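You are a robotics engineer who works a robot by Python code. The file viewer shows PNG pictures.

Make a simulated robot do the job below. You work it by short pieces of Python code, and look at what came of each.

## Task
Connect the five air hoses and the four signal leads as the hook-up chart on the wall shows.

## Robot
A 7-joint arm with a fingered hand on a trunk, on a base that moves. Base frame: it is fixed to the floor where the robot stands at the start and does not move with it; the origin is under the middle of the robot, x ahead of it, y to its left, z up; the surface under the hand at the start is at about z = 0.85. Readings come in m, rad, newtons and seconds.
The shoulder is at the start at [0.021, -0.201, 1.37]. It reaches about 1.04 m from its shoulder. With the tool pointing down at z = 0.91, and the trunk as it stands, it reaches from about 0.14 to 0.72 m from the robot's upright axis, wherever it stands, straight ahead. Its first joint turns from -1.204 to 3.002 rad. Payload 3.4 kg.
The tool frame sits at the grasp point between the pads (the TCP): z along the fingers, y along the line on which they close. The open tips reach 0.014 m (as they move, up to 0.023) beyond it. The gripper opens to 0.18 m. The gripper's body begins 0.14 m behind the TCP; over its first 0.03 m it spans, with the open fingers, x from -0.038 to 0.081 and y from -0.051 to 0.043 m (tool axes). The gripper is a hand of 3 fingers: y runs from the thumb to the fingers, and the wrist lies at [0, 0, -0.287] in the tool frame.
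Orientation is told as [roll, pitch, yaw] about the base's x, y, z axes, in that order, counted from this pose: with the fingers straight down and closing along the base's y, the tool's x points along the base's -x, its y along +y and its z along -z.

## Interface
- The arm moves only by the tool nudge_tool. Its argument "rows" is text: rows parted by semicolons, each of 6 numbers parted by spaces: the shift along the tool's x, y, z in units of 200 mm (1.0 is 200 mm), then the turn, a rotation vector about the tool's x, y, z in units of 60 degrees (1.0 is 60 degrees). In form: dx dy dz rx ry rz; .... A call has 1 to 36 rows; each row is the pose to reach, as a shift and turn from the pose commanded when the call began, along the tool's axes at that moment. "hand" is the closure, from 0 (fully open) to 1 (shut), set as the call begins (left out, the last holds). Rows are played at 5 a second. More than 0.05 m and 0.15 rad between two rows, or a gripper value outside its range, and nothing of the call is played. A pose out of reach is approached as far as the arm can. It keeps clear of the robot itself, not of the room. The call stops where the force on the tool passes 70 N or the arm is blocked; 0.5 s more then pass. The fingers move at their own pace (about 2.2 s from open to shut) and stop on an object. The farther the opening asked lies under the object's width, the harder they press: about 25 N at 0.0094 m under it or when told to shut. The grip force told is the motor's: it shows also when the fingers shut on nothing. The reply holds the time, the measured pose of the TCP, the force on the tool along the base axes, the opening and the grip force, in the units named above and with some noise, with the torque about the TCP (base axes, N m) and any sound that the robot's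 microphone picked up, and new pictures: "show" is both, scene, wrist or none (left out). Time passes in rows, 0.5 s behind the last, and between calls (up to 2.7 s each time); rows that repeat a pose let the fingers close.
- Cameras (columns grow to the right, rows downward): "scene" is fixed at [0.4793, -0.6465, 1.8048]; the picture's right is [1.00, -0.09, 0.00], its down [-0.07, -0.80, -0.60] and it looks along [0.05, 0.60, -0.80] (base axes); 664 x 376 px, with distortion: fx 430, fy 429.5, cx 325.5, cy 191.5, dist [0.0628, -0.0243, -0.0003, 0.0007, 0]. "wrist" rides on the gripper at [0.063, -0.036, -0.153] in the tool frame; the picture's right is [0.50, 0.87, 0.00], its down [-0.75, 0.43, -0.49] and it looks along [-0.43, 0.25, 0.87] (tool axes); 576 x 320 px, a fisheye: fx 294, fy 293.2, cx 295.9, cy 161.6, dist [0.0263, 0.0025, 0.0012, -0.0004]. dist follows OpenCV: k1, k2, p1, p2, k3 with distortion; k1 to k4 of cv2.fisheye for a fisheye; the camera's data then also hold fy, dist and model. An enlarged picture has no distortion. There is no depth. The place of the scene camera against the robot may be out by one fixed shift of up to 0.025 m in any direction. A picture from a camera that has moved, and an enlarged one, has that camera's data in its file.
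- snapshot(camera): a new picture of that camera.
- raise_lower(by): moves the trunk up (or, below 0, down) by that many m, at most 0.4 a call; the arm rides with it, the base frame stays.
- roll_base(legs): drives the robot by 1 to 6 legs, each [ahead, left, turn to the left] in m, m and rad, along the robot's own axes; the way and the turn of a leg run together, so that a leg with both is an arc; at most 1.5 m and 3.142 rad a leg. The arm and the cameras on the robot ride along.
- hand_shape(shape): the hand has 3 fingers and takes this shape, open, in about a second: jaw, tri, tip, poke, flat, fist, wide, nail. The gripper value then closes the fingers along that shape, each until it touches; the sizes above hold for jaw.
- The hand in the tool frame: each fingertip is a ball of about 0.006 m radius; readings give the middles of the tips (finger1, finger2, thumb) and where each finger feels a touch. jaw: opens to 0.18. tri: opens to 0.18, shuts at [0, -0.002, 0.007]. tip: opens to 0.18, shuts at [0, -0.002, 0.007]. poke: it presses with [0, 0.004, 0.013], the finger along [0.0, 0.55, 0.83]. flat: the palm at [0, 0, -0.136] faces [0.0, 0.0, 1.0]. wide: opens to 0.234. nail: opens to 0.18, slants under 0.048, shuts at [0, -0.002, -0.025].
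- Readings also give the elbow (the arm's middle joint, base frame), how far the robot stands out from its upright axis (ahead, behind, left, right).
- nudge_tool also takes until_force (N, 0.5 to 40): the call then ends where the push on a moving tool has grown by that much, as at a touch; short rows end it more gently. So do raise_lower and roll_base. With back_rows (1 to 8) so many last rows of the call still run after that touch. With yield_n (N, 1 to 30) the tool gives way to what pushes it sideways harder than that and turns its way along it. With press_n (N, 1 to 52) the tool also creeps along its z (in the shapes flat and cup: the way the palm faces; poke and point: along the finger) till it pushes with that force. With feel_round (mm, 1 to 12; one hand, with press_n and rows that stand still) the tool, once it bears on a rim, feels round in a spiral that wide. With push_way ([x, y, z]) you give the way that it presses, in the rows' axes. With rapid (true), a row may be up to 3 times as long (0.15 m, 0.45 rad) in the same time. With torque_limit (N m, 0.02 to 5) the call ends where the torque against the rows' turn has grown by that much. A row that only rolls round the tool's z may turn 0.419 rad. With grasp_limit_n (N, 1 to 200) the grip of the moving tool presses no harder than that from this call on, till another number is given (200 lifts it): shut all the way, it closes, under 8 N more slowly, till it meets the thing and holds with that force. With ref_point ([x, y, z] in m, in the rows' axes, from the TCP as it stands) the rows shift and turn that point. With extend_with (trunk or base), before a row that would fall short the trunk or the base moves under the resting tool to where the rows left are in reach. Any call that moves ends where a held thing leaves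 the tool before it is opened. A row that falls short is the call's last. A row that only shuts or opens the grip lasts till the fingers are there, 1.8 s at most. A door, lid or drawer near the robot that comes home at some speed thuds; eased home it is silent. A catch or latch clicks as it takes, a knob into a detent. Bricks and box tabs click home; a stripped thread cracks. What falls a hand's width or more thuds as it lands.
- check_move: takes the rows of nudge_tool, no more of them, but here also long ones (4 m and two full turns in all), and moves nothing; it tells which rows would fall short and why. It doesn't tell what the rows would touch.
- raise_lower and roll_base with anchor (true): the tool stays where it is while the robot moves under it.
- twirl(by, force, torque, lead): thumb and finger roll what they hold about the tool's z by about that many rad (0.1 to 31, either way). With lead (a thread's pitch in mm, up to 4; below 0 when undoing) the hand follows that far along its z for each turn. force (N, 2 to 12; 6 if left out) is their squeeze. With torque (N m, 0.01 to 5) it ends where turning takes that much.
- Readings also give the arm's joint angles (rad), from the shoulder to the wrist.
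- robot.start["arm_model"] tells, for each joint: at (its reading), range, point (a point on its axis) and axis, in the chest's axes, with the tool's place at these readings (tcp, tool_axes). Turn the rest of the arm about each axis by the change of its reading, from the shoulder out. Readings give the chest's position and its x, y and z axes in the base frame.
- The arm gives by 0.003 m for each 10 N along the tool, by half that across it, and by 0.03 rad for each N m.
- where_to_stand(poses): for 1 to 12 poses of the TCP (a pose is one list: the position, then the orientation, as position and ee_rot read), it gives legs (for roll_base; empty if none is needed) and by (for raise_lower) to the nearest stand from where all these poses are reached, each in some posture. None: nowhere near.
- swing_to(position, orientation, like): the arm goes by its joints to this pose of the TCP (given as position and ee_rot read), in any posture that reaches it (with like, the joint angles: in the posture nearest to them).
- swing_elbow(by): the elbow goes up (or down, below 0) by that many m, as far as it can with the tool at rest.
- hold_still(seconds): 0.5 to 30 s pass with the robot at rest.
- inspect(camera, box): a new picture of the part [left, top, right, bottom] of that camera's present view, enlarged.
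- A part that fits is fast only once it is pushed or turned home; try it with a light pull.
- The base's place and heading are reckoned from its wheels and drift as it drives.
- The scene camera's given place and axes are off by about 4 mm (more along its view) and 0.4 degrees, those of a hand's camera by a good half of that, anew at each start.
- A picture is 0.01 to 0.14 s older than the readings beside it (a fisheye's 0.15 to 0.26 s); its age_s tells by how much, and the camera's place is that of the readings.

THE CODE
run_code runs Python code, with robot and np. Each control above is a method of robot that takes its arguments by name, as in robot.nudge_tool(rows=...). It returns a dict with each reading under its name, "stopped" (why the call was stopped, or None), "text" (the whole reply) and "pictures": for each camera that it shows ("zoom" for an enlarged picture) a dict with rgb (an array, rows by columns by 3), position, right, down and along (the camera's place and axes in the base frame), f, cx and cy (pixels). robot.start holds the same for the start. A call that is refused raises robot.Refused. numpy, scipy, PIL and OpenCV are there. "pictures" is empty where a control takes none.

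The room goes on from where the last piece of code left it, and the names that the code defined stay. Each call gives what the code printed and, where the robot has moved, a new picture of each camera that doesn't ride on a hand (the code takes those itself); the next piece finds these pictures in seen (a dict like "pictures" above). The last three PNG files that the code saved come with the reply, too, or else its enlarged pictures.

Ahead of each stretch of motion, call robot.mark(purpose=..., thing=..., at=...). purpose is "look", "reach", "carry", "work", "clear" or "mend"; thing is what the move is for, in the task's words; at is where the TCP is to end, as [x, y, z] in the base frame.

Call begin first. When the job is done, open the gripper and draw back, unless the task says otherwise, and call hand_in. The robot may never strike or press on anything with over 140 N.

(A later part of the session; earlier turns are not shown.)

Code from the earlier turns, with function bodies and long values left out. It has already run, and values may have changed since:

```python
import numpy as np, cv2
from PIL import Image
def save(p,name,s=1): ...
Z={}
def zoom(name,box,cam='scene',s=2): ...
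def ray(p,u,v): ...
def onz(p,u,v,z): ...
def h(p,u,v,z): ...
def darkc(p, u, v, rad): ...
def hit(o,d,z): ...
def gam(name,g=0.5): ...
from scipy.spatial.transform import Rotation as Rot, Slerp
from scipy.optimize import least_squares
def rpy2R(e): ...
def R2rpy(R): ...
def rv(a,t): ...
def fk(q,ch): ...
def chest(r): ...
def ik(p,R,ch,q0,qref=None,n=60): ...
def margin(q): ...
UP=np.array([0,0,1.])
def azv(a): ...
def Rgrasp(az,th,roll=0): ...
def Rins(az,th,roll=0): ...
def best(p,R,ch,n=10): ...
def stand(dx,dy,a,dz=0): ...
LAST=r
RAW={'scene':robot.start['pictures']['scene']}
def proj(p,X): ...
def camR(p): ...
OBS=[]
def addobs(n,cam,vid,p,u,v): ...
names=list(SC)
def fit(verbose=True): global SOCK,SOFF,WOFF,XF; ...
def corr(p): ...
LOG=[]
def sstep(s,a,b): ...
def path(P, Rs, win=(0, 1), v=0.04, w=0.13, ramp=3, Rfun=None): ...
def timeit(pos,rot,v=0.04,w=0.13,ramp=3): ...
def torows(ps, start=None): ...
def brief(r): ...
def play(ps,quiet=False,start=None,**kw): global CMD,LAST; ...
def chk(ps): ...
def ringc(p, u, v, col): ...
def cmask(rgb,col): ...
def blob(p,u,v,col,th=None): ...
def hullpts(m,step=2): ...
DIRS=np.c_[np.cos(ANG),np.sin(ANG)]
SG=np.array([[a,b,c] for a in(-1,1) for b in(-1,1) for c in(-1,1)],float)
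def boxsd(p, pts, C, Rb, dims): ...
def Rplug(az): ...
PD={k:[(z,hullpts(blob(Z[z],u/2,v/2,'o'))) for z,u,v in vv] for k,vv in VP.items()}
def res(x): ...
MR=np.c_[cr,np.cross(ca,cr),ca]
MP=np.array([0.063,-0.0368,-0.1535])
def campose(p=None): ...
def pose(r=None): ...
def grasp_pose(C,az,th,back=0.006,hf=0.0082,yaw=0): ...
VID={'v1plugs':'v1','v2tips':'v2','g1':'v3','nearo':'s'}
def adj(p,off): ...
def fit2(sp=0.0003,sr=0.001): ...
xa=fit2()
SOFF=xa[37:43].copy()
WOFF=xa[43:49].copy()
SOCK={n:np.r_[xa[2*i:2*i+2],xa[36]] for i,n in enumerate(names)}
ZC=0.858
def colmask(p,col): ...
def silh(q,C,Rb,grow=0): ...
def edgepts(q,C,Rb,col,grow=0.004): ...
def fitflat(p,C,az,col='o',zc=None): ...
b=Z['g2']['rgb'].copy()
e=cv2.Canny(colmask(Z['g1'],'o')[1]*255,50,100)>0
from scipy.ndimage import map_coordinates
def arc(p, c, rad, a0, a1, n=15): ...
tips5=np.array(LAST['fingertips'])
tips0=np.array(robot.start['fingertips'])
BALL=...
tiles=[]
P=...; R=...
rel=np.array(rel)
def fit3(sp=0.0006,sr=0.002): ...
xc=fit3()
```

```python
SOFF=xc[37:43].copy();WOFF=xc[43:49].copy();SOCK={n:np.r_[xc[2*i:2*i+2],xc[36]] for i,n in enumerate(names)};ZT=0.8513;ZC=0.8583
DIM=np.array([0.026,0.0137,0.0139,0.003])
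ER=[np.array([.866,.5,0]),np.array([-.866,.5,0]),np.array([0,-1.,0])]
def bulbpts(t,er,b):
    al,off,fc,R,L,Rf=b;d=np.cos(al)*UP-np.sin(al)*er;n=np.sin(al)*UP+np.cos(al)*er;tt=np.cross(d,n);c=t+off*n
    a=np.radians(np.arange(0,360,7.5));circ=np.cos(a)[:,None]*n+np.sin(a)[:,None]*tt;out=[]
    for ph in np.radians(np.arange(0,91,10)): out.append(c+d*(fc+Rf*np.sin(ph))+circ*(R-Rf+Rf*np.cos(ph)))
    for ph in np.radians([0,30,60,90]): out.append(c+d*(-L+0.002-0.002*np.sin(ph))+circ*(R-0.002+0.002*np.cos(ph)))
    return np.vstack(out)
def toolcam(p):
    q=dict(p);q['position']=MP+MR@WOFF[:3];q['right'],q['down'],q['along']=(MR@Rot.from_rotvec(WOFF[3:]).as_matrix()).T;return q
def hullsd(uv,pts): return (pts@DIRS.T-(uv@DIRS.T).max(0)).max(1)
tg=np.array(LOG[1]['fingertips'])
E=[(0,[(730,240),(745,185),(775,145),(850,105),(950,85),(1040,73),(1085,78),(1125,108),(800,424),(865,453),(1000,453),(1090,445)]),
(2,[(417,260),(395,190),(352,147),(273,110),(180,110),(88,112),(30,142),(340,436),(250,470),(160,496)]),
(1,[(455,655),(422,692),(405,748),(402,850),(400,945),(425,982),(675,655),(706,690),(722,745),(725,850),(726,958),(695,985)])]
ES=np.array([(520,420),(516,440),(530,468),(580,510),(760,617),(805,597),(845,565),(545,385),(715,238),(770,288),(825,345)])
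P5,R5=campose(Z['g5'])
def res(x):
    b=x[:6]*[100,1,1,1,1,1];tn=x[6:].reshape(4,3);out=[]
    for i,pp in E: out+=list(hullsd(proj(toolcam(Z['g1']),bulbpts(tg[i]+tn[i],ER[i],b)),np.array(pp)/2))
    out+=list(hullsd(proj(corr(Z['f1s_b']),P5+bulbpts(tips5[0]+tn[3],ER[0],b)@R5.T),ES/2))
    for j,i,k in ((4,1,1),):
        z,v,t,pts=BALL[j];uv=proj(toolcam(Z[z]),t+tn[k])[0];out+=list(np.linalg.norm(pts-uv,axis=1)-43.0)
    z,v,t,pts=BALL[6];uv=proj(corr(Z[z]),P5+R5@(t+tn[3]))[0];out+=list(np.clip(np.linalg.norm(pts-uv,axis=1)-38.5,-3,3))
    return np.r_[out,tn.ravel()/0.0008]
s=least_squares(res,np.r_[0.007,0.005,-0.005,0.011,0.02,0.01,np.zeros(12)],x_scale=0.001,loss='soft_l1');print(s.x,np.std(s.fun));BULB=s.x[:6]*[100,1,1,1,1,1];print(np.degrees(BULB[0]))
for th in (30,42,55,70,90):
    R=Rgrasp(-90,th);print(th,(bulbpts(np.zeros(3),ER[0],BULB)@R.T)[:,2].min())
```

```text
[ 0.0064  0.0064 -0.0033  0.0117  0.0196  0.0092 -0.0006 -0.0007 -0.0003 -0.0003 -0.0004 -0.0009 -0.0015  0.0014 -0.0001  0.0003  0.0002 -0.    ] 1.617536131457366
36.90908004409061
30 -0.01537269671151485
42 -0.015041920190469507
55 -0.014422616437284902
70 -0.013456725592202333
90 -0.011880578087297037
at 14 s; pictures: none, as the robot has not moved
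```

```python
def tri(rs):
    A=sum(np.eye(3)-np.outer(d,d) for o,d in rs);b=sum((np.eye(3)-np.outer(d,d))@o for o,d in rs);X=np.linalg.solve(A,b);return X,[np.linalg.norm(np.cross(X-o,d)) for o,d in rs]
vo={v:xc[49+6*i:55+6*i] for i,v in enumerate(['v1','v2','v3','v5'])}
def cz(z): return adj(Z[z],SOFF if VID[z]=='s' else WOFF+vo[VID[z]])
def rr(z,u,v): q=cz(z);return q['position'],ray(q,(u+.5)/2-.5,(v+.5)/2-.5)
print(tri([rr('nearo',1230,440),rr('v1plugs',130,1073),rr('v2tips',392,910),rr('g1',121,1000)]))
print('block foot',tri([rr('nearo',1018,132),rr('v2tips',783,831)]))
print('O4 pin',tri([rr('nearo',1007,518),rr('v1plugs',193,870),rr('v2tips',590,498),rr('g1',203,675)]))
X=P5+bulbpts(tips5[1],ER[1],BULB)@R5.T;uv=proj(cz('g5'),X);hl=cv2.convexHull(uv.astype(np.float32),returnPoints=False)[:,0]
print(np.c_[uv[hl]*2,(X[hl,2]-ZT)*1000][::2].round(1))
zoom('f2w',[270,145,330,205],'wrist',1.5);zoom('f2s',[338,288,368,312],s=2);gam('f2s.png',0.7)
```

```text
(array([ 0.6852, -0.2827,  0.859 ]), [np.float64(0.011334158251520017), np.float64(0.01191409077971394), np.float64(0.03528262398469583), np.float64(0.012258752076115254)])
block foot (array([ 0.6525, -0.2345,  0.8526]), [np.float64(1.6911566091959975e-05), np.float64(1.6911566091817612e-05)])
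O4 pin (array([ 0.64  , -0.2988,  0.8582]), [np.float64(0.00038966018977711845), np.float64(0.000338905876714715), np.float64(9.854538077910933e-05), np.float64(0.0001941685007649301)])
[[733.2 918.3   1.6]
 [729.7 938.3   0.9]
 [721.5 950.7  -0.9]
 [704.9 964.9  -0.7]
 [684.  974.5  -1.5]
 [656.1 982.2  -1.7]
 [623.  987.5  -1.1]
 [586.9 990.1   0.1]
 [549.9 990.    1.9]
 [514.  987.1   4.1]
 [481.4 981.7   6.7]
 [454.1 973.8   9.3]
 [433.9 964.1  11.9]
 [417.6 949.7  13.2]
 [410.4 937.3  15.6]
 [411.6 740.1  10.9]
 [414.4 712.5  11.3]
 [423.5 686.   11.3]
 [438.1 661.9  10.9]
 [457.1 641.4  10.1]
 [478.9 625.5   9. ]
 [501.5 614.8   7.6]
 [521.5 608.3   7.5]
 [545.2 604.2   6.9]
 [570.6 602.8   5.8]
 [596.  604.3   4.5]
 [619.3 608.6   2.9]
 [639.  615.2   1.1]
 [661.7 626.    0.4]
 [683.4 642.1  -0.5]
 [702.3 662.7  -1.5]
 [716.6 686.9  -2.5]
 [725.3 713.4  -3.4]]
f2w 7.31 times; it has an f, cx and cy of its own 2148.7 257.6 188.0 (576, 576, 3)
f2s 15.82 times; it has an f, cx and cy of its own 6801.5 -101.0 -1522.2 (377, 664, 3)
at 14 s; pictures: f2w.png, f2s.png
```

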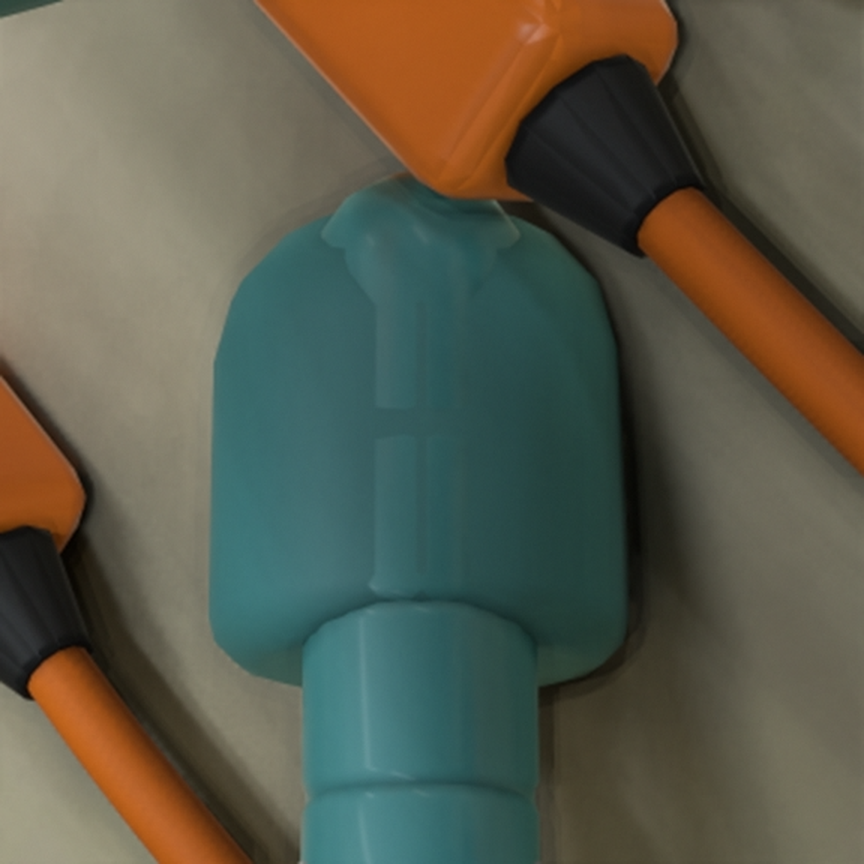

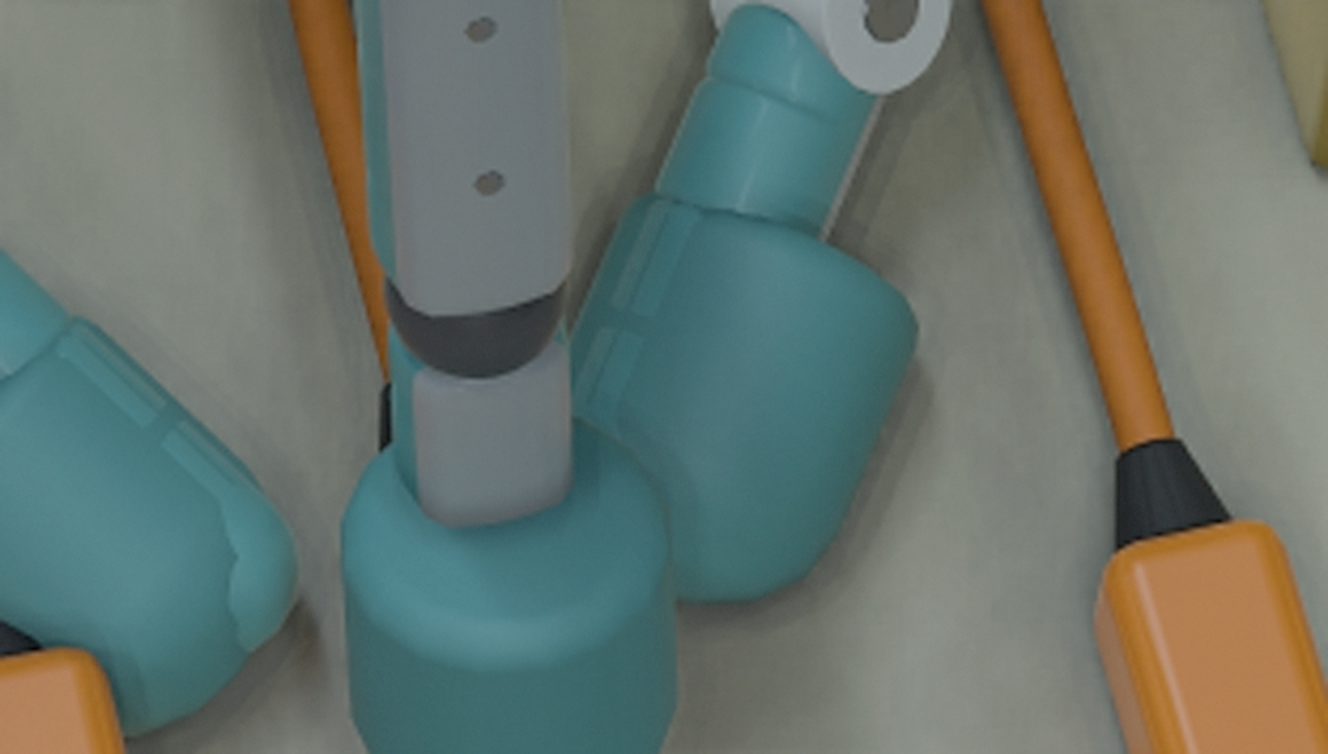

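```python
MP=np.array([0.0632,-0.0372,-0.1533])
C,az,e=fitflat(Z['g5'],[0.584,-0.268],-83);P,R=pose();T=P+tips5@R.T;print(C,az,e)
print(((T-np.r_[C,ZT])@Rplug(az))*1000)
q=corr(Z['g5']);pts=edgepts(q,np.r_[C,ZC],Rplug(az),'o')
t=least_squares(lambda y:boxsd(q,pts,y[:3],Rplug(y[3]*1000),DIM),np.r_[C,ZC,az/1000],x_scale=0.001,loss='soft_l1');print(t.x,np.std(t.fun))
```

```text
[ 0.584  -0.2684] -82.79857527518404 0.5599275784592053
[[-10.8381 -16.7632   6.3955]
 [-10.5547  13.3355   6.6207]
 [  8.4748  -2.0116  25.4246]]
[ 0.5839 -0.2683  0.8585 -0.0828] 0.5690788079095206
at 14 s; pictures: none, as the robot has not moved
```

```python
p0,Ra=pose();d=Rplug(az)@np.array([0.0025,0.0015,0])
r=play([(p0+d*0.6,Ra),(p0+d,Ra)],quiet=True)
S0=pose();r=play([S0]*4,hand=1.0,start=S0,show='wrist')
P,R=pose();T=P+np.array(r['fingertips'])@R.T;print(((T-np.r_[C,ZT])@Rplug(az))*1000)
zoom('g2',[255,100,345,190],'wrist',1.5);zoom('h2',[315,285,365,325]);
```

```text
time: 17.3 | position: [0.5838, -0.2635, 0.8699] | ee_rot: [-0.834, -0.001, 0.118] | force: [-0.3, -0.3, 1.7] | mean force: [-0.2, -0.09, 1.06] | torque: [-0.06, 0.0, 0.01] | width: 0.0069 | gripper_force: 13.2 | fingertips: [[0.0098, 0.0049, 0.007], [-0.0114, 0.0051, 0.008], [0.0003, -0.0038, 0.0061]] | touch: [[0.0063, 0.0047, 0.0072], [-0.0086, 0.0048, 0.0075], [0.0005, -0.0018, 0.0095]] | joint angles: [0.764, 0.96, -1.405, 1.724, 0.515, -1.834, -0.632] | joints allow a turn about the tool's z of: [4.887, -2.618]
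  n 4 err [-0.1113 -0.0196 -0.0155] [-0.0974 -0.0377  0.002 ] stopped None
[[-3.9652 -9.7564 10.4387]
 [-3.1637 11.4378  9.6361]
 [ 1.3109 -0.311  17.4882]]
g2 6.26 times; it has an f, cx and cy of its own 1841.8 261.5 395.6 (576, 576, 3)
h2 9.52 times; it has an f, cx and cy of its own 4094.8 194.7 -888.8 (377, 664, 3)
at 17 s; pictures: scene, g2.png, h2.png
```

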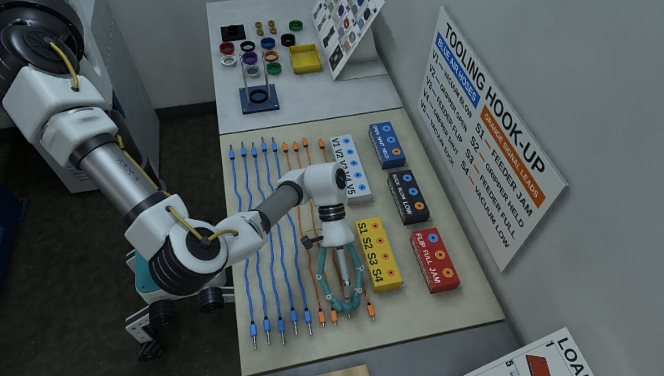

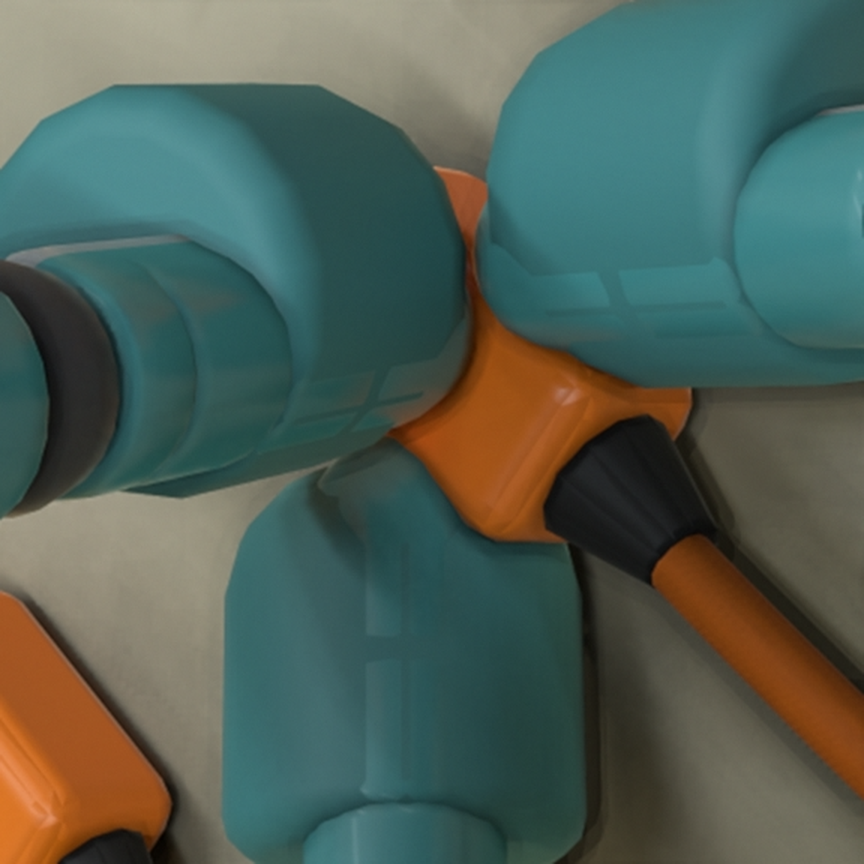

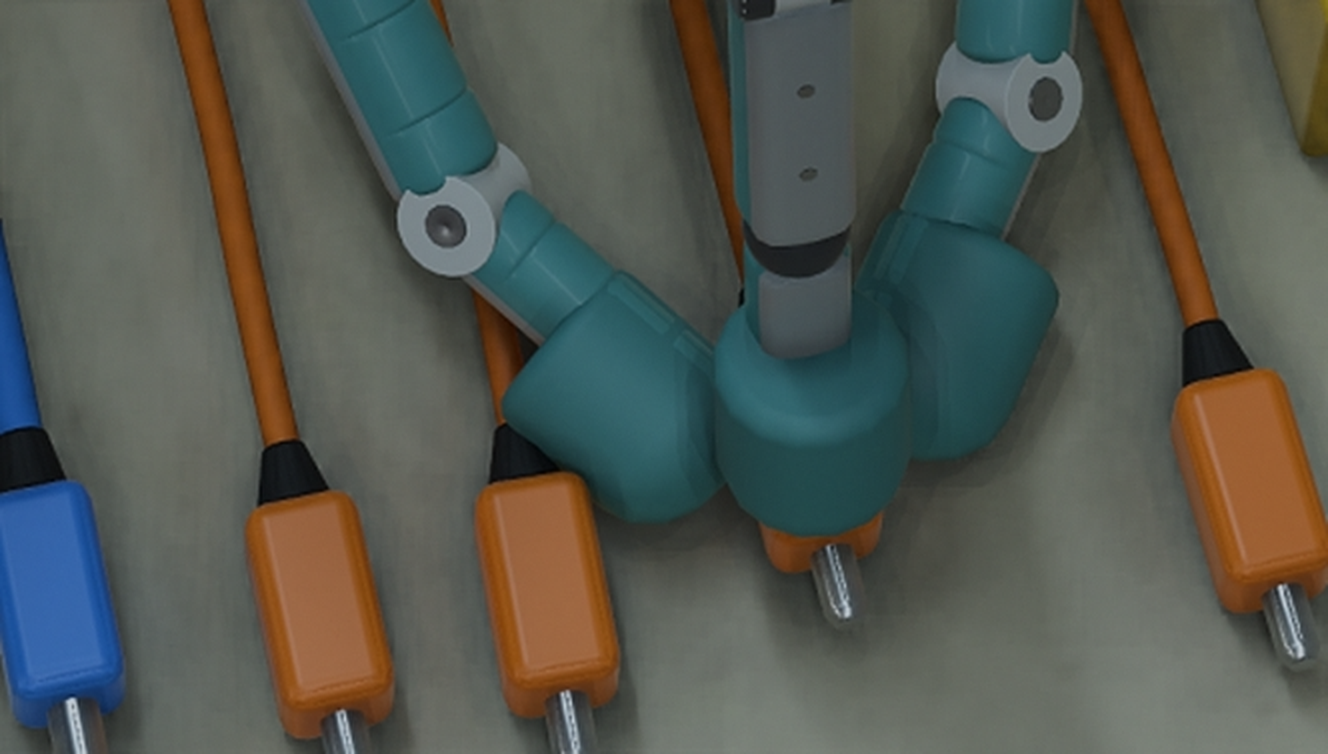

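```python
Z['hold0']=Z['g2'];Z['hold0s']=Z['h2']
p0,Ra=pose()
robot.mark(purpose='carry',thing='signal lead plug',at=(p0+[0,0.005,0.05]).round(4).tolist())
ps=[(p0+np.array([0,0.005,0.05])*f,Ra) for f in (0.08,0.25,0.5,0.75,0.92,1)]
r=play(ps,show='wrist')
def around(cam,X,w,hh=None,name=None,s=1.5):
    p=RAW['scene'] if cam=='scene' else robot.snapshot(camera='wrist')['pictures']['wrist']
    u,v=proj(corr(p),X)[0];hh=hh or (w if cam=='wrist' else w*0.568);H_,W_=p['rgb'].shape[:2]
    u=np.clip(u,w/2,W_-w/2);v=np.clip(v,hh/2,H_-hh/2)
    box=[int(round(x)) for x in (u-w/2,v-hh/2,u+w/2,v+hh/2)]
    p=robot.inspect(camera=cam,box=box)['pictures']['zoom']
    if name: Z[name]=p;save(p,name+'.png',s)
    return p
zoom('g2',[255,100,345,190],'wrist',1.5);around('scene',pose()[0],60,name='h2',s=2);
```

```text
time: 19.0 | position: [0.5828, -0.2578, 0.9196] | ee_rot: [-0.83, 0.0, 0.12] | force: [-0.3, -0.1, -1.0] | torque: [0.01, -0.02, -0.02] | width: 0.0067 | gripper_force: 25.5 | fingertips: [[0.0086, 0.0045, 0.0062], [-0.0116, 0.005, 0.0064], [0.0, 0.0004, 0.0044]] | touch: [[0.0055, 0.0057, 0.0067], [-0.0078, 0.0055, 0.0065], [-0.0001, 0.0026, 0.0083]] | joint angles: [0.803, 1.004, -1.36, 1.833, 0.553, -1.929, -0.656] | joints allow a turn about the tool's z of: [3.84, -2.618]
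  n 6 err [-0.4945 -0.2708  0.2182] [0.0556 0.003  0.0801] stopped None
g2 6.26 times; it has an f, cx and cy of its own 1841.8 261.5 395.6 (576, 576, 3)
at 19 s; pictures: scene, g2.png, h2.png
```

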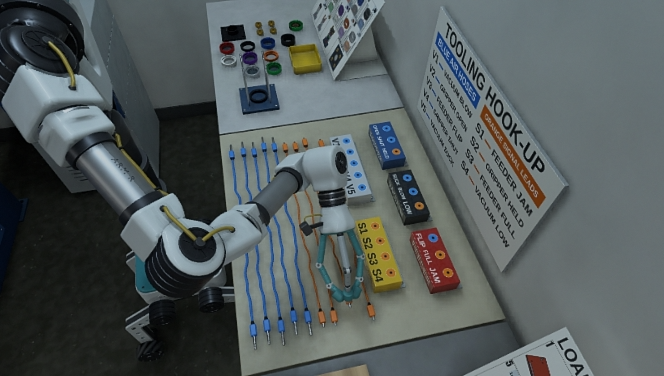

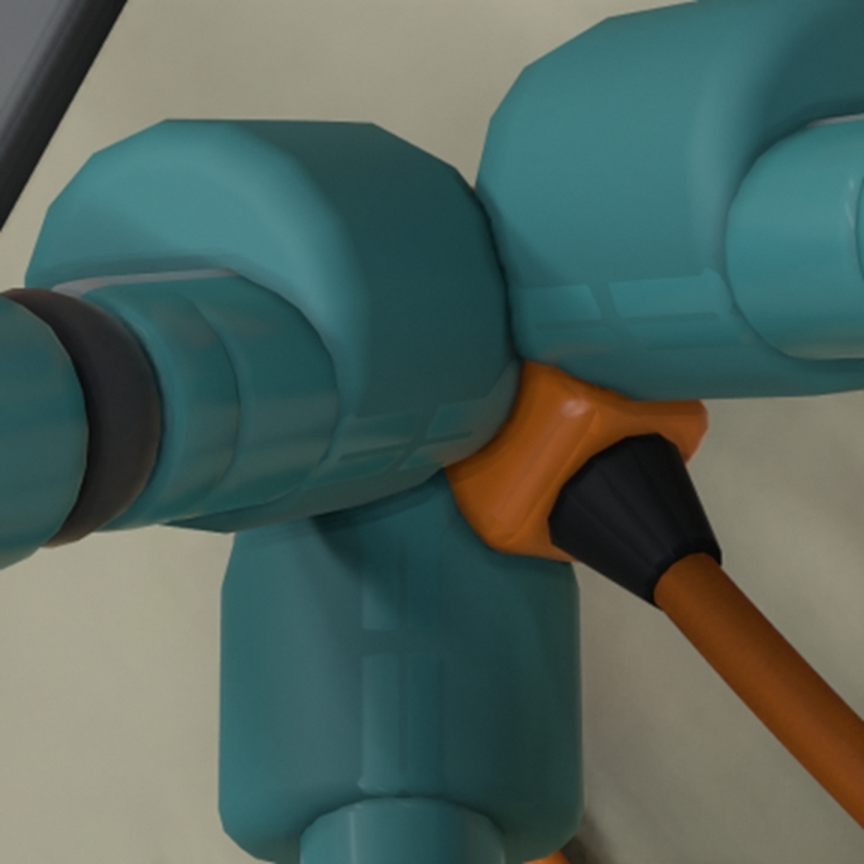

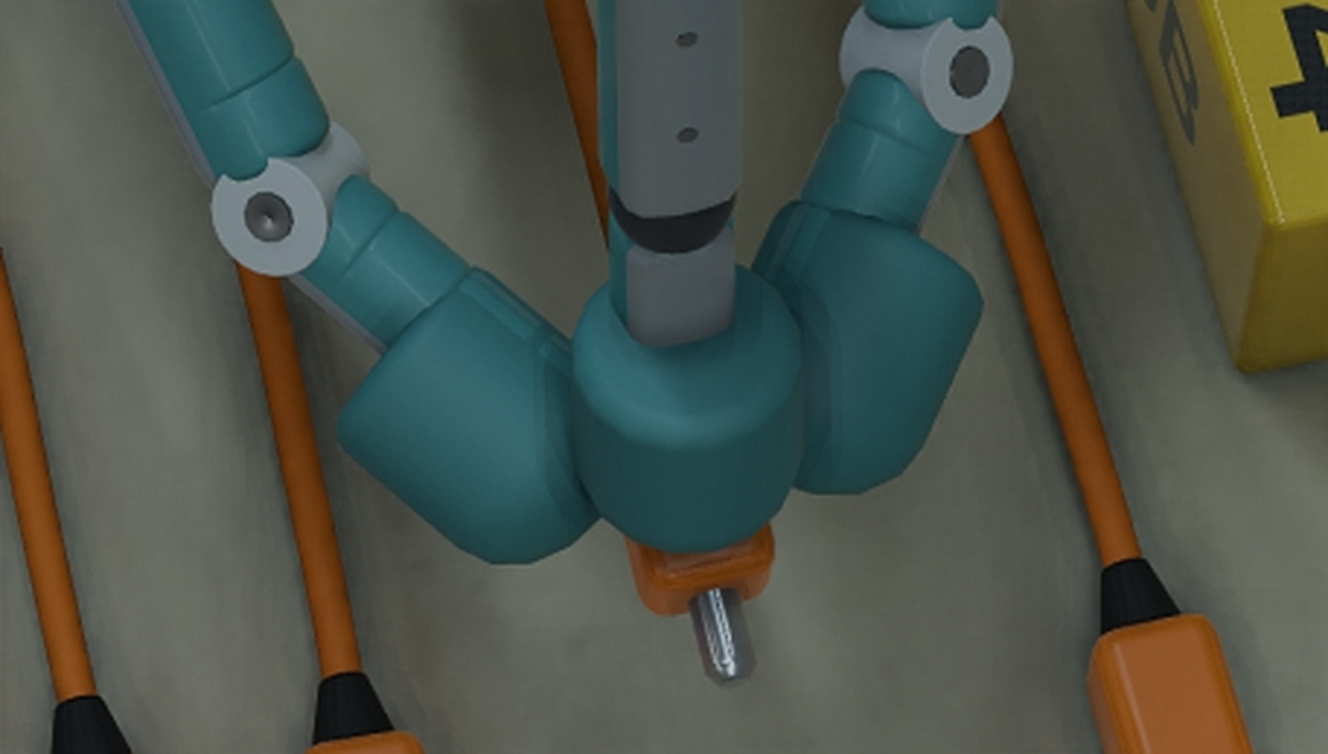

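```python
Z['hold1']=Z['g2'];Z['hold1s']=Z['h2']
CA=np.radians(np.arange(0,360,10.))
def conepts(C,Rb,cn):
    r1,r2,Lc=cn;c=np.c_[0*CA,np.cos(CA),np.sin(CA)]
    return C+np.vstack([c*r1-[0.013,0,0],c*r2-[0.013+Lc,0,0]])@Rb.T
def coneedge(q,C,Rb,cn):
    f=cv2.GaussianBlur(q['rgb'],(0,0),0.7);hsv=cv2.cvtColor(f,cv2.COLOR_RGB2HSV).astype(int);fi=f.astype(int)
    X=conepts(C,Rb,cn);uv=proj(q,X);m0=np.zeros(f.shape[:2],np.uint8);cv2.fillConvexPoly(m0,cv2.convexHull(np.round(uv).astype(np.int32)),1)
    k=int(q['f']*0.003/((C-q['position'])@q['along']))
    big=cv2.dilate(m0,cv2.getStructuringElement(cv2.MORPH_ELLIPSE,(2*k+1,2*k+1)))
    dark=(fi.max(2)<75)&(fi.max(2)-fi.min(2)<np.maximum(14,0.3*fi.max(2)))&(fi[...,2]>=fi[...,0]-3)
    m=cv2.morphologyEx((dark&(big>0)).astype(np.uint8),cv2.MORPH_OPEN,np.ones((3,3),np.uint8));m=cv2.morphologyEx(m,cv2.MORPH_CLOSE,np.ones((5,5),np.uint8))
    n,lab=cv2.connectedComponents(m,connectivity=4);kk=max(range(1,n),key=lambda j:((lab==j)&(m0>0)).sum())
    pts=hullpts((lab==kk).astype(np.uint8));td=cv2.dilate(colmask(q,'o')[1]*(hsv[...,2]>40).astype(np.uint8),np.ones((7,7),np.uint8))
    return np.array([a for a in pts if not td[int(a[1]),int(a[0])]])
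def draw(q,C,Rb,pts=(),pin=None,s=2,name='ov.png',cn=None):
    im=cv2.resize(q['rgb'],None,fx=s,fy=s,interpolation=cv2.INTER_CUBIC)
    def pl(X,col,closed=True): cv2.polylines(im,[np.round((proj(q,X)+.5)*s-.5).astype(np.int32)],closed,col,1,cv2.LINE_AA)
    X=C+(SG*DIM[:3]/2)@Rb.T
    for i in range(8):
        for j in range(i):
            if np.abs(SG[i]-SG[j]).sum()==2: pl(X[[i,j]],(255,255,255),False)
    X=conepts(C,Rb,CONE['o'] if cn is None else cn);pl(X[:36],(0,255,0));pl(X[36:],(0,255,0))
    if pin: pl(C+np.array([[0.013,0,0],[0.013+pin,0,0]])@Rb.T,(255,0,255),False)
    for pp in pts:
        for a in pp: cv2.circle(im,tuple(np.round((a+.5)*s-.5).astype(int)),1,(255,0,0),-1)
    Image.fromarray(im).save(name);return im
CONE={'o':np.array([0.005,0.0023,0.008])}
D=[]
for z,C0 in (('g1',[0.5845,-0.2678]),('g5',[0.5845,-0.2678]),('v2tips',[0.6376,-0.2787])):
    C,az,e=fitflat(Z[z],C0,-83);q=corr(Z[z]);C=np.r_[C,ZC];D.append((q,C,az,edgepts(q,C,Rplug(az),'o'),coneedge(q,C,Rplug(az),CONE['o'])))
def res(x):
    out=[]
    for i,(q,C,az,bp,cp) in enumerate(D):
        y=x[3+3*i:6+3*i];C=np.r_[y[:2],ZC];Rb=Rplug(y[2]*1000);out+=[boxsd(q,bp,C,Rb,DIM),hullsd(proj(q,conepts(C,Rb,x[:3])),cp)+0.5]
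    return np.concatenate(out)
s=least_squares(res,np.r_[CONE['o'],np.concatenate([np.r_[d[1][:2],d[2]/1000] for d in D])],x_scale=0.001,loss='soft_l1');print(s.x,np.std(s.fun));CONE['o']=s.x[:3]
draw(D[1][0],np.r_[s.x[6:8],ZC],Rplug(s.x[8]*1000),D[1][3:],0.01)
print('pin tips',[(h(corr(Z['nearo']),u,v,ZC)[:2]-c)@azv(-83.5)[:2] for (u,v),c in (((1010,531),[0.6376,-0.2787]),((659,499),[0.5845,-0.2678]))])
```

```text
[ 0.0044  0.003   0.0061  0.5845 -0.2668 -0.0831  0.5841 -0.2684 -0.0832  0.638  -0.2802 -0.0824] 0.7853760149679003
pin tips [np.float64(0.02229779083849822), np.float64(0.022977331534896915)]
at 19 s; pictures: ov.png
```

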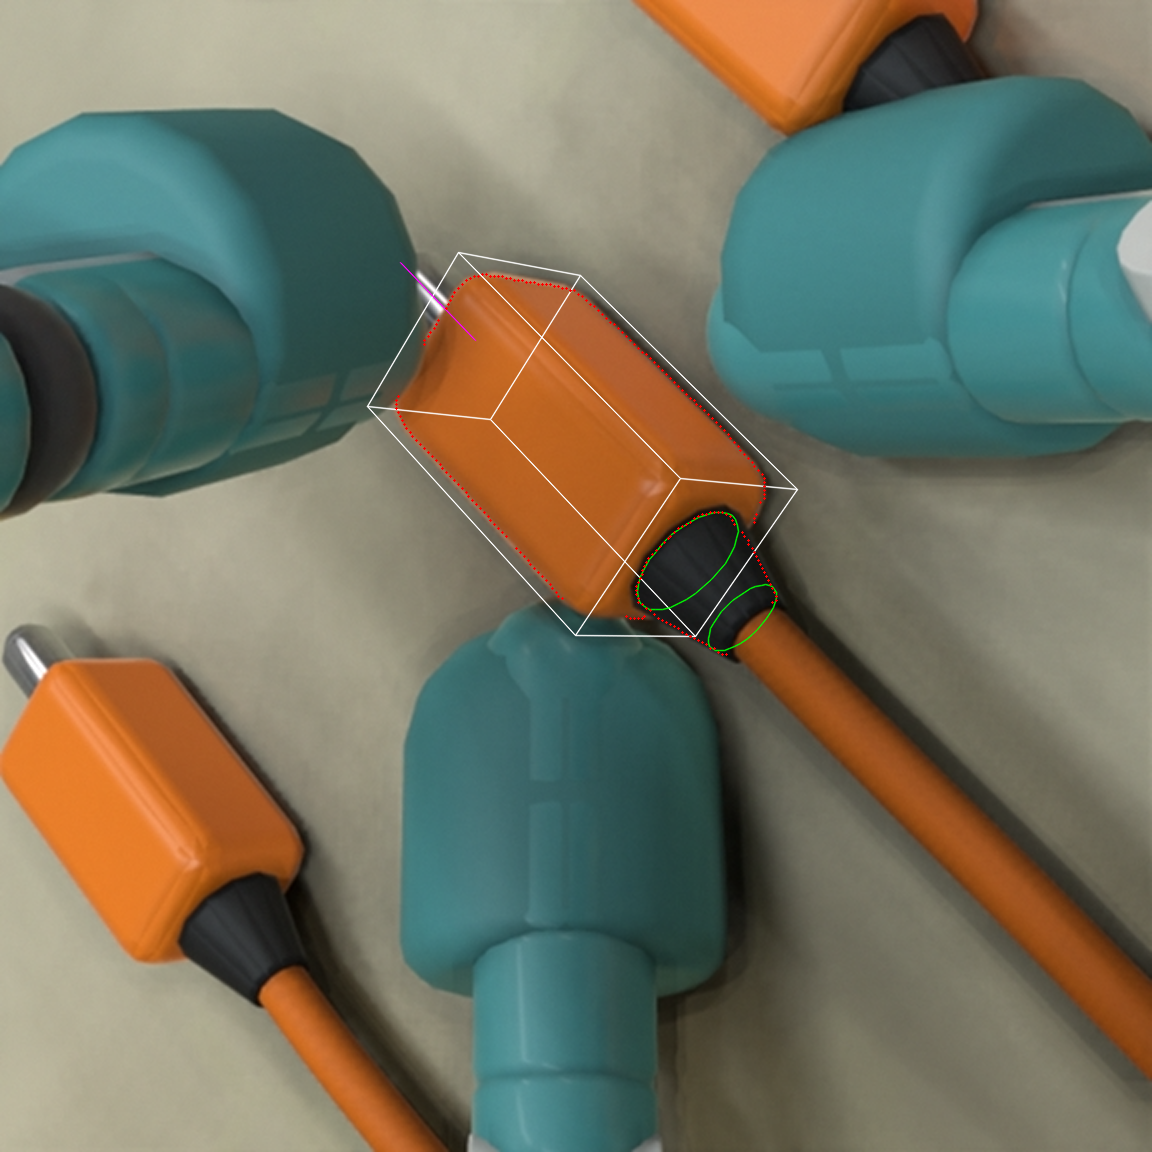

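```python
def Rhand(th): 
    t=np.radians(th);p=np.array([0,-np.sin(t),np.cos(t)]);u=np.array([0,-np.cos(t),-np.sin(t)]);return np.c_[p,np.cross(u,p),u]
def scenetool(p,P,R):
    q=corr(p);q['position']=R.T@(q['position']-P)
    for k in('right','down','along'): q[k]=R.T@q[k]
    return q
def fithand(pw,C0,Rb0,col='o',psn=None,PR=None,xmid=None,show=True,iters=3):
    qw=toolcam(pw);qs=scenetool(psn,*PR) if psn is not None else None;C,Rb=C0.copy(),Rb0.copy();sh=np.zeros(3)
    for it in range(iters):
        bp=edgepts(qw,C,Rb,col);cp=coneedge(qw,C,Rb,CONE[col]);sp=None
        if qs is not None:
            try: sp=edgepts(qs,C+sh,Rb,col,0.003)
            except Exception as e: sp=None
            if sp is not None and len(sp)<8: sp=None
        def res(x):
            R_=Rot.from_rotvec(x[3:6]*30).as_matrix()@Rb;out=[boxsd(qw,bp,x[:3],R_,DIM)/1.5,(hullsd(proj(qw,conepts(x[:3],R_,CONE[col])),cp)+0.5)/1.5,x[6:]/0.0006]
            if sp is not None: out.append(boxsd(qs,sp,x[:3]+x[6:],R_,DIM)/1.5)
            if xmid is not None: out.append([(x[0]+R_[0,0]*(-0.004)-xmid)/0.0006])
            return np.concatenate(out)
        s=least_squares(res,np.r_[C,0,0,0,sh],x_scale=0.001,loss='soft_l1');C=s.x[:3];sh=s.x[6:];Rb=Rot.from_rotvec(s.x[3:6]*30).as_matrix()@Rb
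    cov=np.linalg.inv(s.jac.T@s.jac);L=0.013+PINL[col];K=Rb[:,0]*L;J=np.c_[np.eye(3),-30*np.array([[0,-K[2],K[1]],[K[2],0,-K[0]],[-K[1],K[0],0]])]
    tipsd=np.sqrt(np.diag(Rb.T@J@cov[:6,:6]@J.T@Rb))
    print('C',(C*1000).round(1),'th %.1f yaw %.1f roll %.1f'%(np.degrees(np.arctan2(-Rb[1,0],Rb[2,0])),np.degrees(np.arcsin(Rb[0,0])),np.degrees(np.arcsin(Rb[0,2]))),'tip',((C+K)*1000).round(1),'sd',(tipsd*1000).round(2),'rms %.2f'%np.std(s.fun),'shift',(sh*1000).round(1),len(bp),len(cp),None if sp is None else len(sp))
    if show:
        im=draw(qw,C,Rb,(bp,cp),PINL[col],1.5,'ov.png',CONE[col])
        if qs is not None:
            im2=draw(qs,C+sh,Rb,(sp,) if sp is not None else (),PINL[col],2,'ov2.png',CONE[col])
    return C,Rb
PINL={'o':0.010,'b':0.027}
H0=fithand(Z['hold0'],np.array([0,0.005,0.011]),Rhand(42),'o',Z['hold0s'],campose(Z['hold0']),show=False)
H1w=fithand(Z['hold1'],np.array([0,0.006,0.011]),Rhand(35),'o',show=False)
H1=fithand(Z['hold1'],np.array([0,0.006,0.011]),Rhand(35),'o',Z['hold1s'],campose(Z['hold1']))
print('tips in plug frame',((np.array(LAST['fingertips'])-H1[0])@H1[1]*1000).round(1))
```

```text
C [0.8 3.6 9.3] th 41.3 yaw -1.6 roll -1.3 tip [  0.2 -11.5  26.6] sd [0.56 0.42 1.04] rms 1.24 shift [-0.7 -0.5  2.2] 27 69 24
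C [1.4 4.6 8.1] th 38.0 yaw 0.7 roll -2.7 tip [ 1.6 -9.5 26.2] sd [0.38 0.35 0.57] rms 1.43 shift [0. 0. 0.] 22 115 None
C [0.9 4.9 8.8] th 37.9 yaw 0.1 roll 0.7 tip [ 1.  -9.3 27. ] sd [0.36 0.38 0.76] rms 1.33 shift [-1.5 -0.3  2.5] 22 115 40
tips in plug frame [[-1.8 -7.7  2. ]
 [-2.  12.5  1.2]
 [-0.7  1.   6.2]]
at 19 s; pictures: ov.png, ov2.png
```

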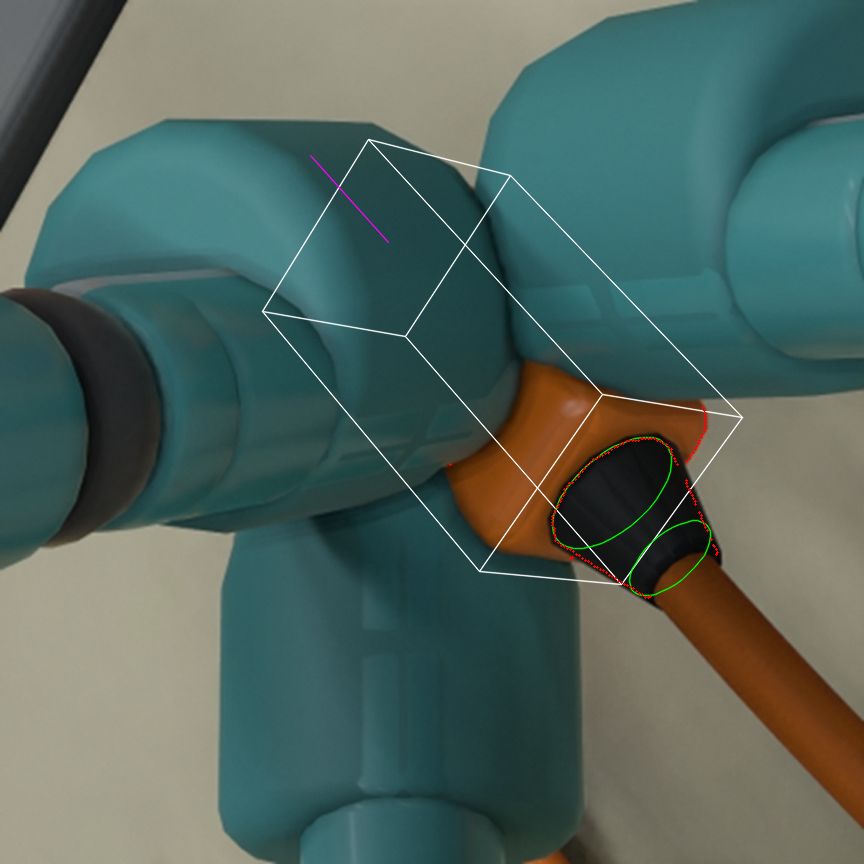

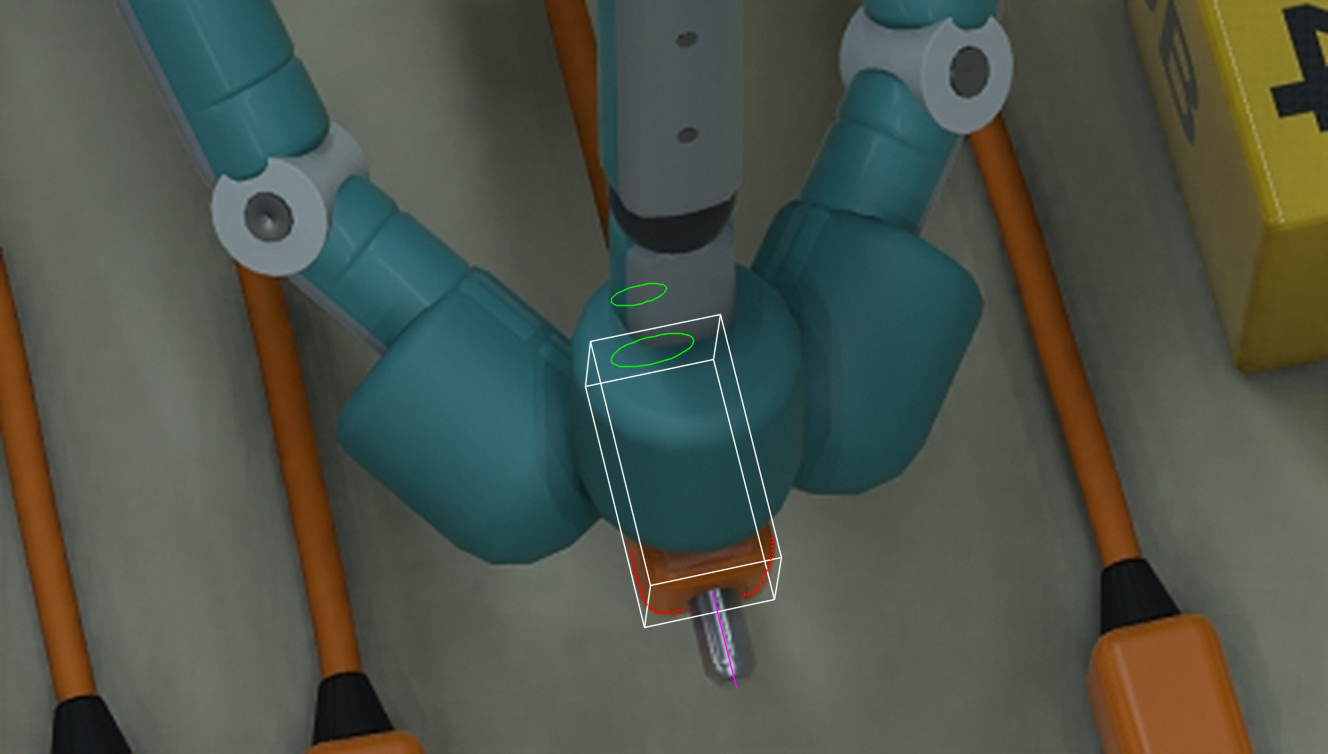

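```python
def outline(uv,step=3):
    idx=cv2.convexHull(uv.astype(np.float32),returnPoints=False)[:,0];P=uv[idx];c=P.mean(0);out=[]
    seg=np.roll(P,-1,0)-P;L=np.linalg.norm(seg,axis=1);cum=np.r_[0,np.cumsum(L)]
    for s in np.arange(0,cum[-1],step):
        k=np.searchsorted(cum,s,side='right')-1;f=(s-cum[k])/L[k];n=np.array([seg[k,1],-seg[k,0]])/L[k];x=P[k]+f*seg[k]
        if n@(x-c)<0:n=-n
        out.append((x,n,idx[k],idx[(k+1)%len(idx)],f))
    return out
_g=np.array([[np.cos(a)*np.cos(b),np.cos(a)*np.sin(b),np.sin(a)] for a in np.radians(np.arange(0,91,11.25)) for b in np.radians(np.arange(0,91,11.25))])
def boxpts(): return np.vstack([s*(DIM[:3]/2-DIM[3]+DIM[3]*_g) for s in SG])
def prep(q):
    if '_f' not in q:
        f=cv2.GaussianBlur(q['rgb'].astype(np.float32),(0,0),1.0);q['_f']=f
        q['_gx']=cv2.Sobel(f,-1,1,0)/8;q['_gy']=cv2.Sobel(f,-1,0,1)/8;q['_h']=cv2.cvtColor(f.astype(np.uint8),cv2.COLOR_RGB2HSV)
    return q
def samp(a,X): return np.array([map_coordinates(a[...,k],[X[:,1],X[:,0]],order=1,mode='nearest') for k in range(3)]).T
def klass(c):
    R_,G,B=c;mx,mn=max(c),min(c);S=R_+G+B+1
    if (R_-B)/S>0.17 and R_>1.25*G and mx>35: return 'o'
    if (B-R_)/S>0.17 and B>1.22*G and mx>45: return 'b'
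    if (G-R_)/S>0.075 and (B-R_)/S>0.05 and mx>25: return 't'
    if mx<75 and B>=R_-3: return 'k'
    return 'g'
def findedges(q,ol,inside,bad,rng_,ok=None,gap=3.5):
    prep(q);out=[];ts=np.arange(-rng_,rng_+.01,0.25);H_,W_=q['rgb'].shape[:2]
    for x,n,i,j,f in ol:
        if not(5<x[0]<W_-5 and 5<x[1]<H_-5): continue
        X=x+ts[:,None]*n;gx,gy=samp(q['_gx'],X),samp(q['_gy'],X);gn=np.linalg.norm(gx*n[0]+gy*n[1],axis=1);gt=np.linalg.norm(gx*n[1]-gy*n[0],axis=1)
        pk=[k for k in range(1,len(ts)-1) if gn[k]>=gn[k-1] and gn[k]>gn[k+1] and gn[k]>2.5 and gt[k]<0.45*gn[k]];pk.sort(key=lambda k:-gn[k])
        for k in pk[:3]:
            a,b=samp(q['_f'],np.array([X[k]-gap*n,X[k]+gap*n]));ka,kb=klass(a),klass(b)
            if ka==inside and kb!=inside and kb not in bad and (ok is None or ok(i,j,f,kb)): out.append(X[k]);break
    return np.array(out).reshape(-1,2)
def bodyedges(q,C,Rb,col,rng_,held=False):
    B=boxpts();ol=outline(proj(q,C+B@Rb.T))
    def ok(i,j,f,kb):
        X=B[i]*(1-f)+B[j]*f
        return kb!='t' or (held and X[0]<-0.0095 and X[1]>0)
    return findedges(q,ol,col,'k',rng_,ok)
def conedges(q,C,Rb,col,rng_):
    ol=outline(proj(q,conepts(C,Rb,CONE[col])))
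    return findedges(q,ol,'k','',rng_,lambda i,j,f,kb: not(kb==col and i>=36 and j>=36))
def bsd(q,pts,C,Rb,dims=None): return boxsd(q,pts,C,Rb,DIM if dims is None else dims)-0.5 if len(pts) else np.zeros(0)
def csd(q,pts,C,Rb,cn):
    if not len(pts): return np.zeros(0)
    return hullsd(proj(q,conepts(C,Rb,cn)),pts)
D2=[]
for i,(q,C,az,bp,cp) in enumerate(D):
    D2.append([q,C,az,bodyedges(q,C,Rplug(az),'o',5),conedges(q,C,Rplug(az),'o',5)])
def res(x):
    out=[]
    for i,(q,C,az,bp,cp) in enumerate(D2):
        y=x[7+3*i:10+3*i];C=np.r_[y[:2],ZC];Rb=Rplug(y[2]*1000);out+=[bsd(q,bp,C,Rb,x[3:7]),csd(q,cp,C,Rb,x[:3])]
    return np.concatenate(out)
s=least_squares(res,np.r_[CONE['o'],DIM,np.concatenate([np.r_[d[1][:2],d[2]/1000] for d in D])],x_scale=0.001,loss='soft_l1');print((s.x*1000).round(2),np.std(s.fun),[(len(d[3]),len(d[4])) for d in D2]);CONE['o']=s.x[:3];DIM=s.x[3:7]
def fithand(pw,C0,Rb0,col='o',psn=None,PR=None,xmid=None,show=True,prior=None,rngs=(14,7,4)):
    qw=toolcam(pw);qs=scenetool(psn,*PR) if psn is not None else None;C,Rb=C0.copy(),Rb0.copy();sh=np.zeros(3)
    for rg in rngs:
        bp=bodyedges(qw,C,Rb,col,rg,True);cp=conedges(qw,C,Rb,col,rg);sp=bodyedges(qs,C+sh,Rb,col,rg) if qs is not None else np.zeros((0,2))
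        def res(x):
            R_=Rot.from_rotvec(x[3:6]*30).as_matrix()@Rb
            out=[bsd(qw,bp,x[:3],R_)/1.5,csd(qw,cp,x[:3],R_,CONE[col])/1.5,x[6:]/0.0006,(x[:3]-C0)/0.01,Rot.from_matrix(R_@Rb0.T).as_rotvec()/0.2]
            if len(sp): out.append(bsd(qs,sp,x[:3]+x[6:],R_)/1.5)
            if xmid is not None: out.append([(x[0]+R_[0,0]*(-0.004)-xmid)/0.0005])
            return np.concatenate(out)
        s=least_squares(res,np.r_[C,0,0,0,sh],x_scale=0.001,loss='soft_l1');C=s.x[:3];sh=s.x[6:];Rb=Rot.from_rotvec(s.x[3:6]*30).as_matrix()@Rb
    cov=np.linalg.inv(s.jac.T@s.jac);L=0.013+PINL[col];K=Rb[:,0]*L;J=np.c_[np.eye(3),-30*np.array([[0,-K[2],K[1]],[K[2],0,-K[0]],[-K[1],K[0],0]])]
    tipsd=np.sqrt(np.diag(Rb.T@J@cov[:6,:6]@J.T@Rb))
    print('C',(C*1000).round(1),'th %.1f yaw %.1f roll %.1f'%(np.degrees(np.arctan2(-Rb[1,0],Rb[2,0])),np.degrees(np.arcsin(Rb[0,0])),np.degrees(np.arcsin(Rb[0,2]))),'tip',((C+K)*1000).round(1),'sd',(tipsd*1000).round(2),'rms %.2f'%np.std(s.fun),'shift',(sh*1000).round(1),len(bp),len(cp),len(sp))
    if show:
        draw(qw,C,Rb,(bp,cp),PINL[col],1.5,'ov.png',CONE[col])
        if qs is not None: draw(qs,C+sh,Rb,(sp,),PINL[col],2,'ov2.png',CONE[col])
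    return C,Rb
H0w=fithand(Z['hold0'],*H0,'o',show=False)
H0=fithand(Z['hold0'],*H0w,'o',Z['hold0s'],campose(Z['hold0']),show=False)
H1w=fithand(Z['hold1'],*H1,'o',show=False)
H1=fithand(Z['hold1'],*H1w,'o',Z['hold1s'],campose(Z['hold1']))
print('tips in plug frame',((np.array(LAST['fingertips'])-H1[0])@H1[1]*1000).round(1))
```

```text
[   4.79    3.08    5.68   25.67   13.72   13.64    2.89  584.47 -266.95  -83.67  584.07 -268.58  -83.48  637.98 -280.25  -83.12] 1.063496240100316 [(106, 35), (138, 47), (63, 16)]
C [ 0.5  4.  10.7] th 41.3 yaw -0.5 roll 1.4 tip [  0.3 -11.1  28. ] sd [0.25 0.14 0.54] rms 0.38 shift [0. 0. 0.] 48 58 0
C [ 0.4  4.2 11.1] th 41.2 yaw -0.5 roll 1.4 tip [  0.2 -11.   28.4] sd [0.24 0.14 0.52] rms 0.43 shift [-0.4 -0.3  0.8] 47 60 11
C [1.3 4.7 8.2] th 37.7 yaw 0.6 roll 3.5 tip [ 1.6 -9.3 26.4] sd [0.48 0.43 1.04] rms 0.53 shift [0. 0. 0.] 39 67 0
C [-0.   6.1 11.4] th 35.9 yaw 0.3 roll 0.8 tip [ 0.1 -7.4 30. ] sd [0.49 0.43 1.01] rms 0.54 shift [-0.8 -0.4  0.8] 39 63 33
tips in plug frame [[-3.2 -8.6  4.4]
 [-3.5 11.6  3.6]
 [-2.3  0.1  8.7]]
at 19 s; pictures: ov.png, ov2.png
```

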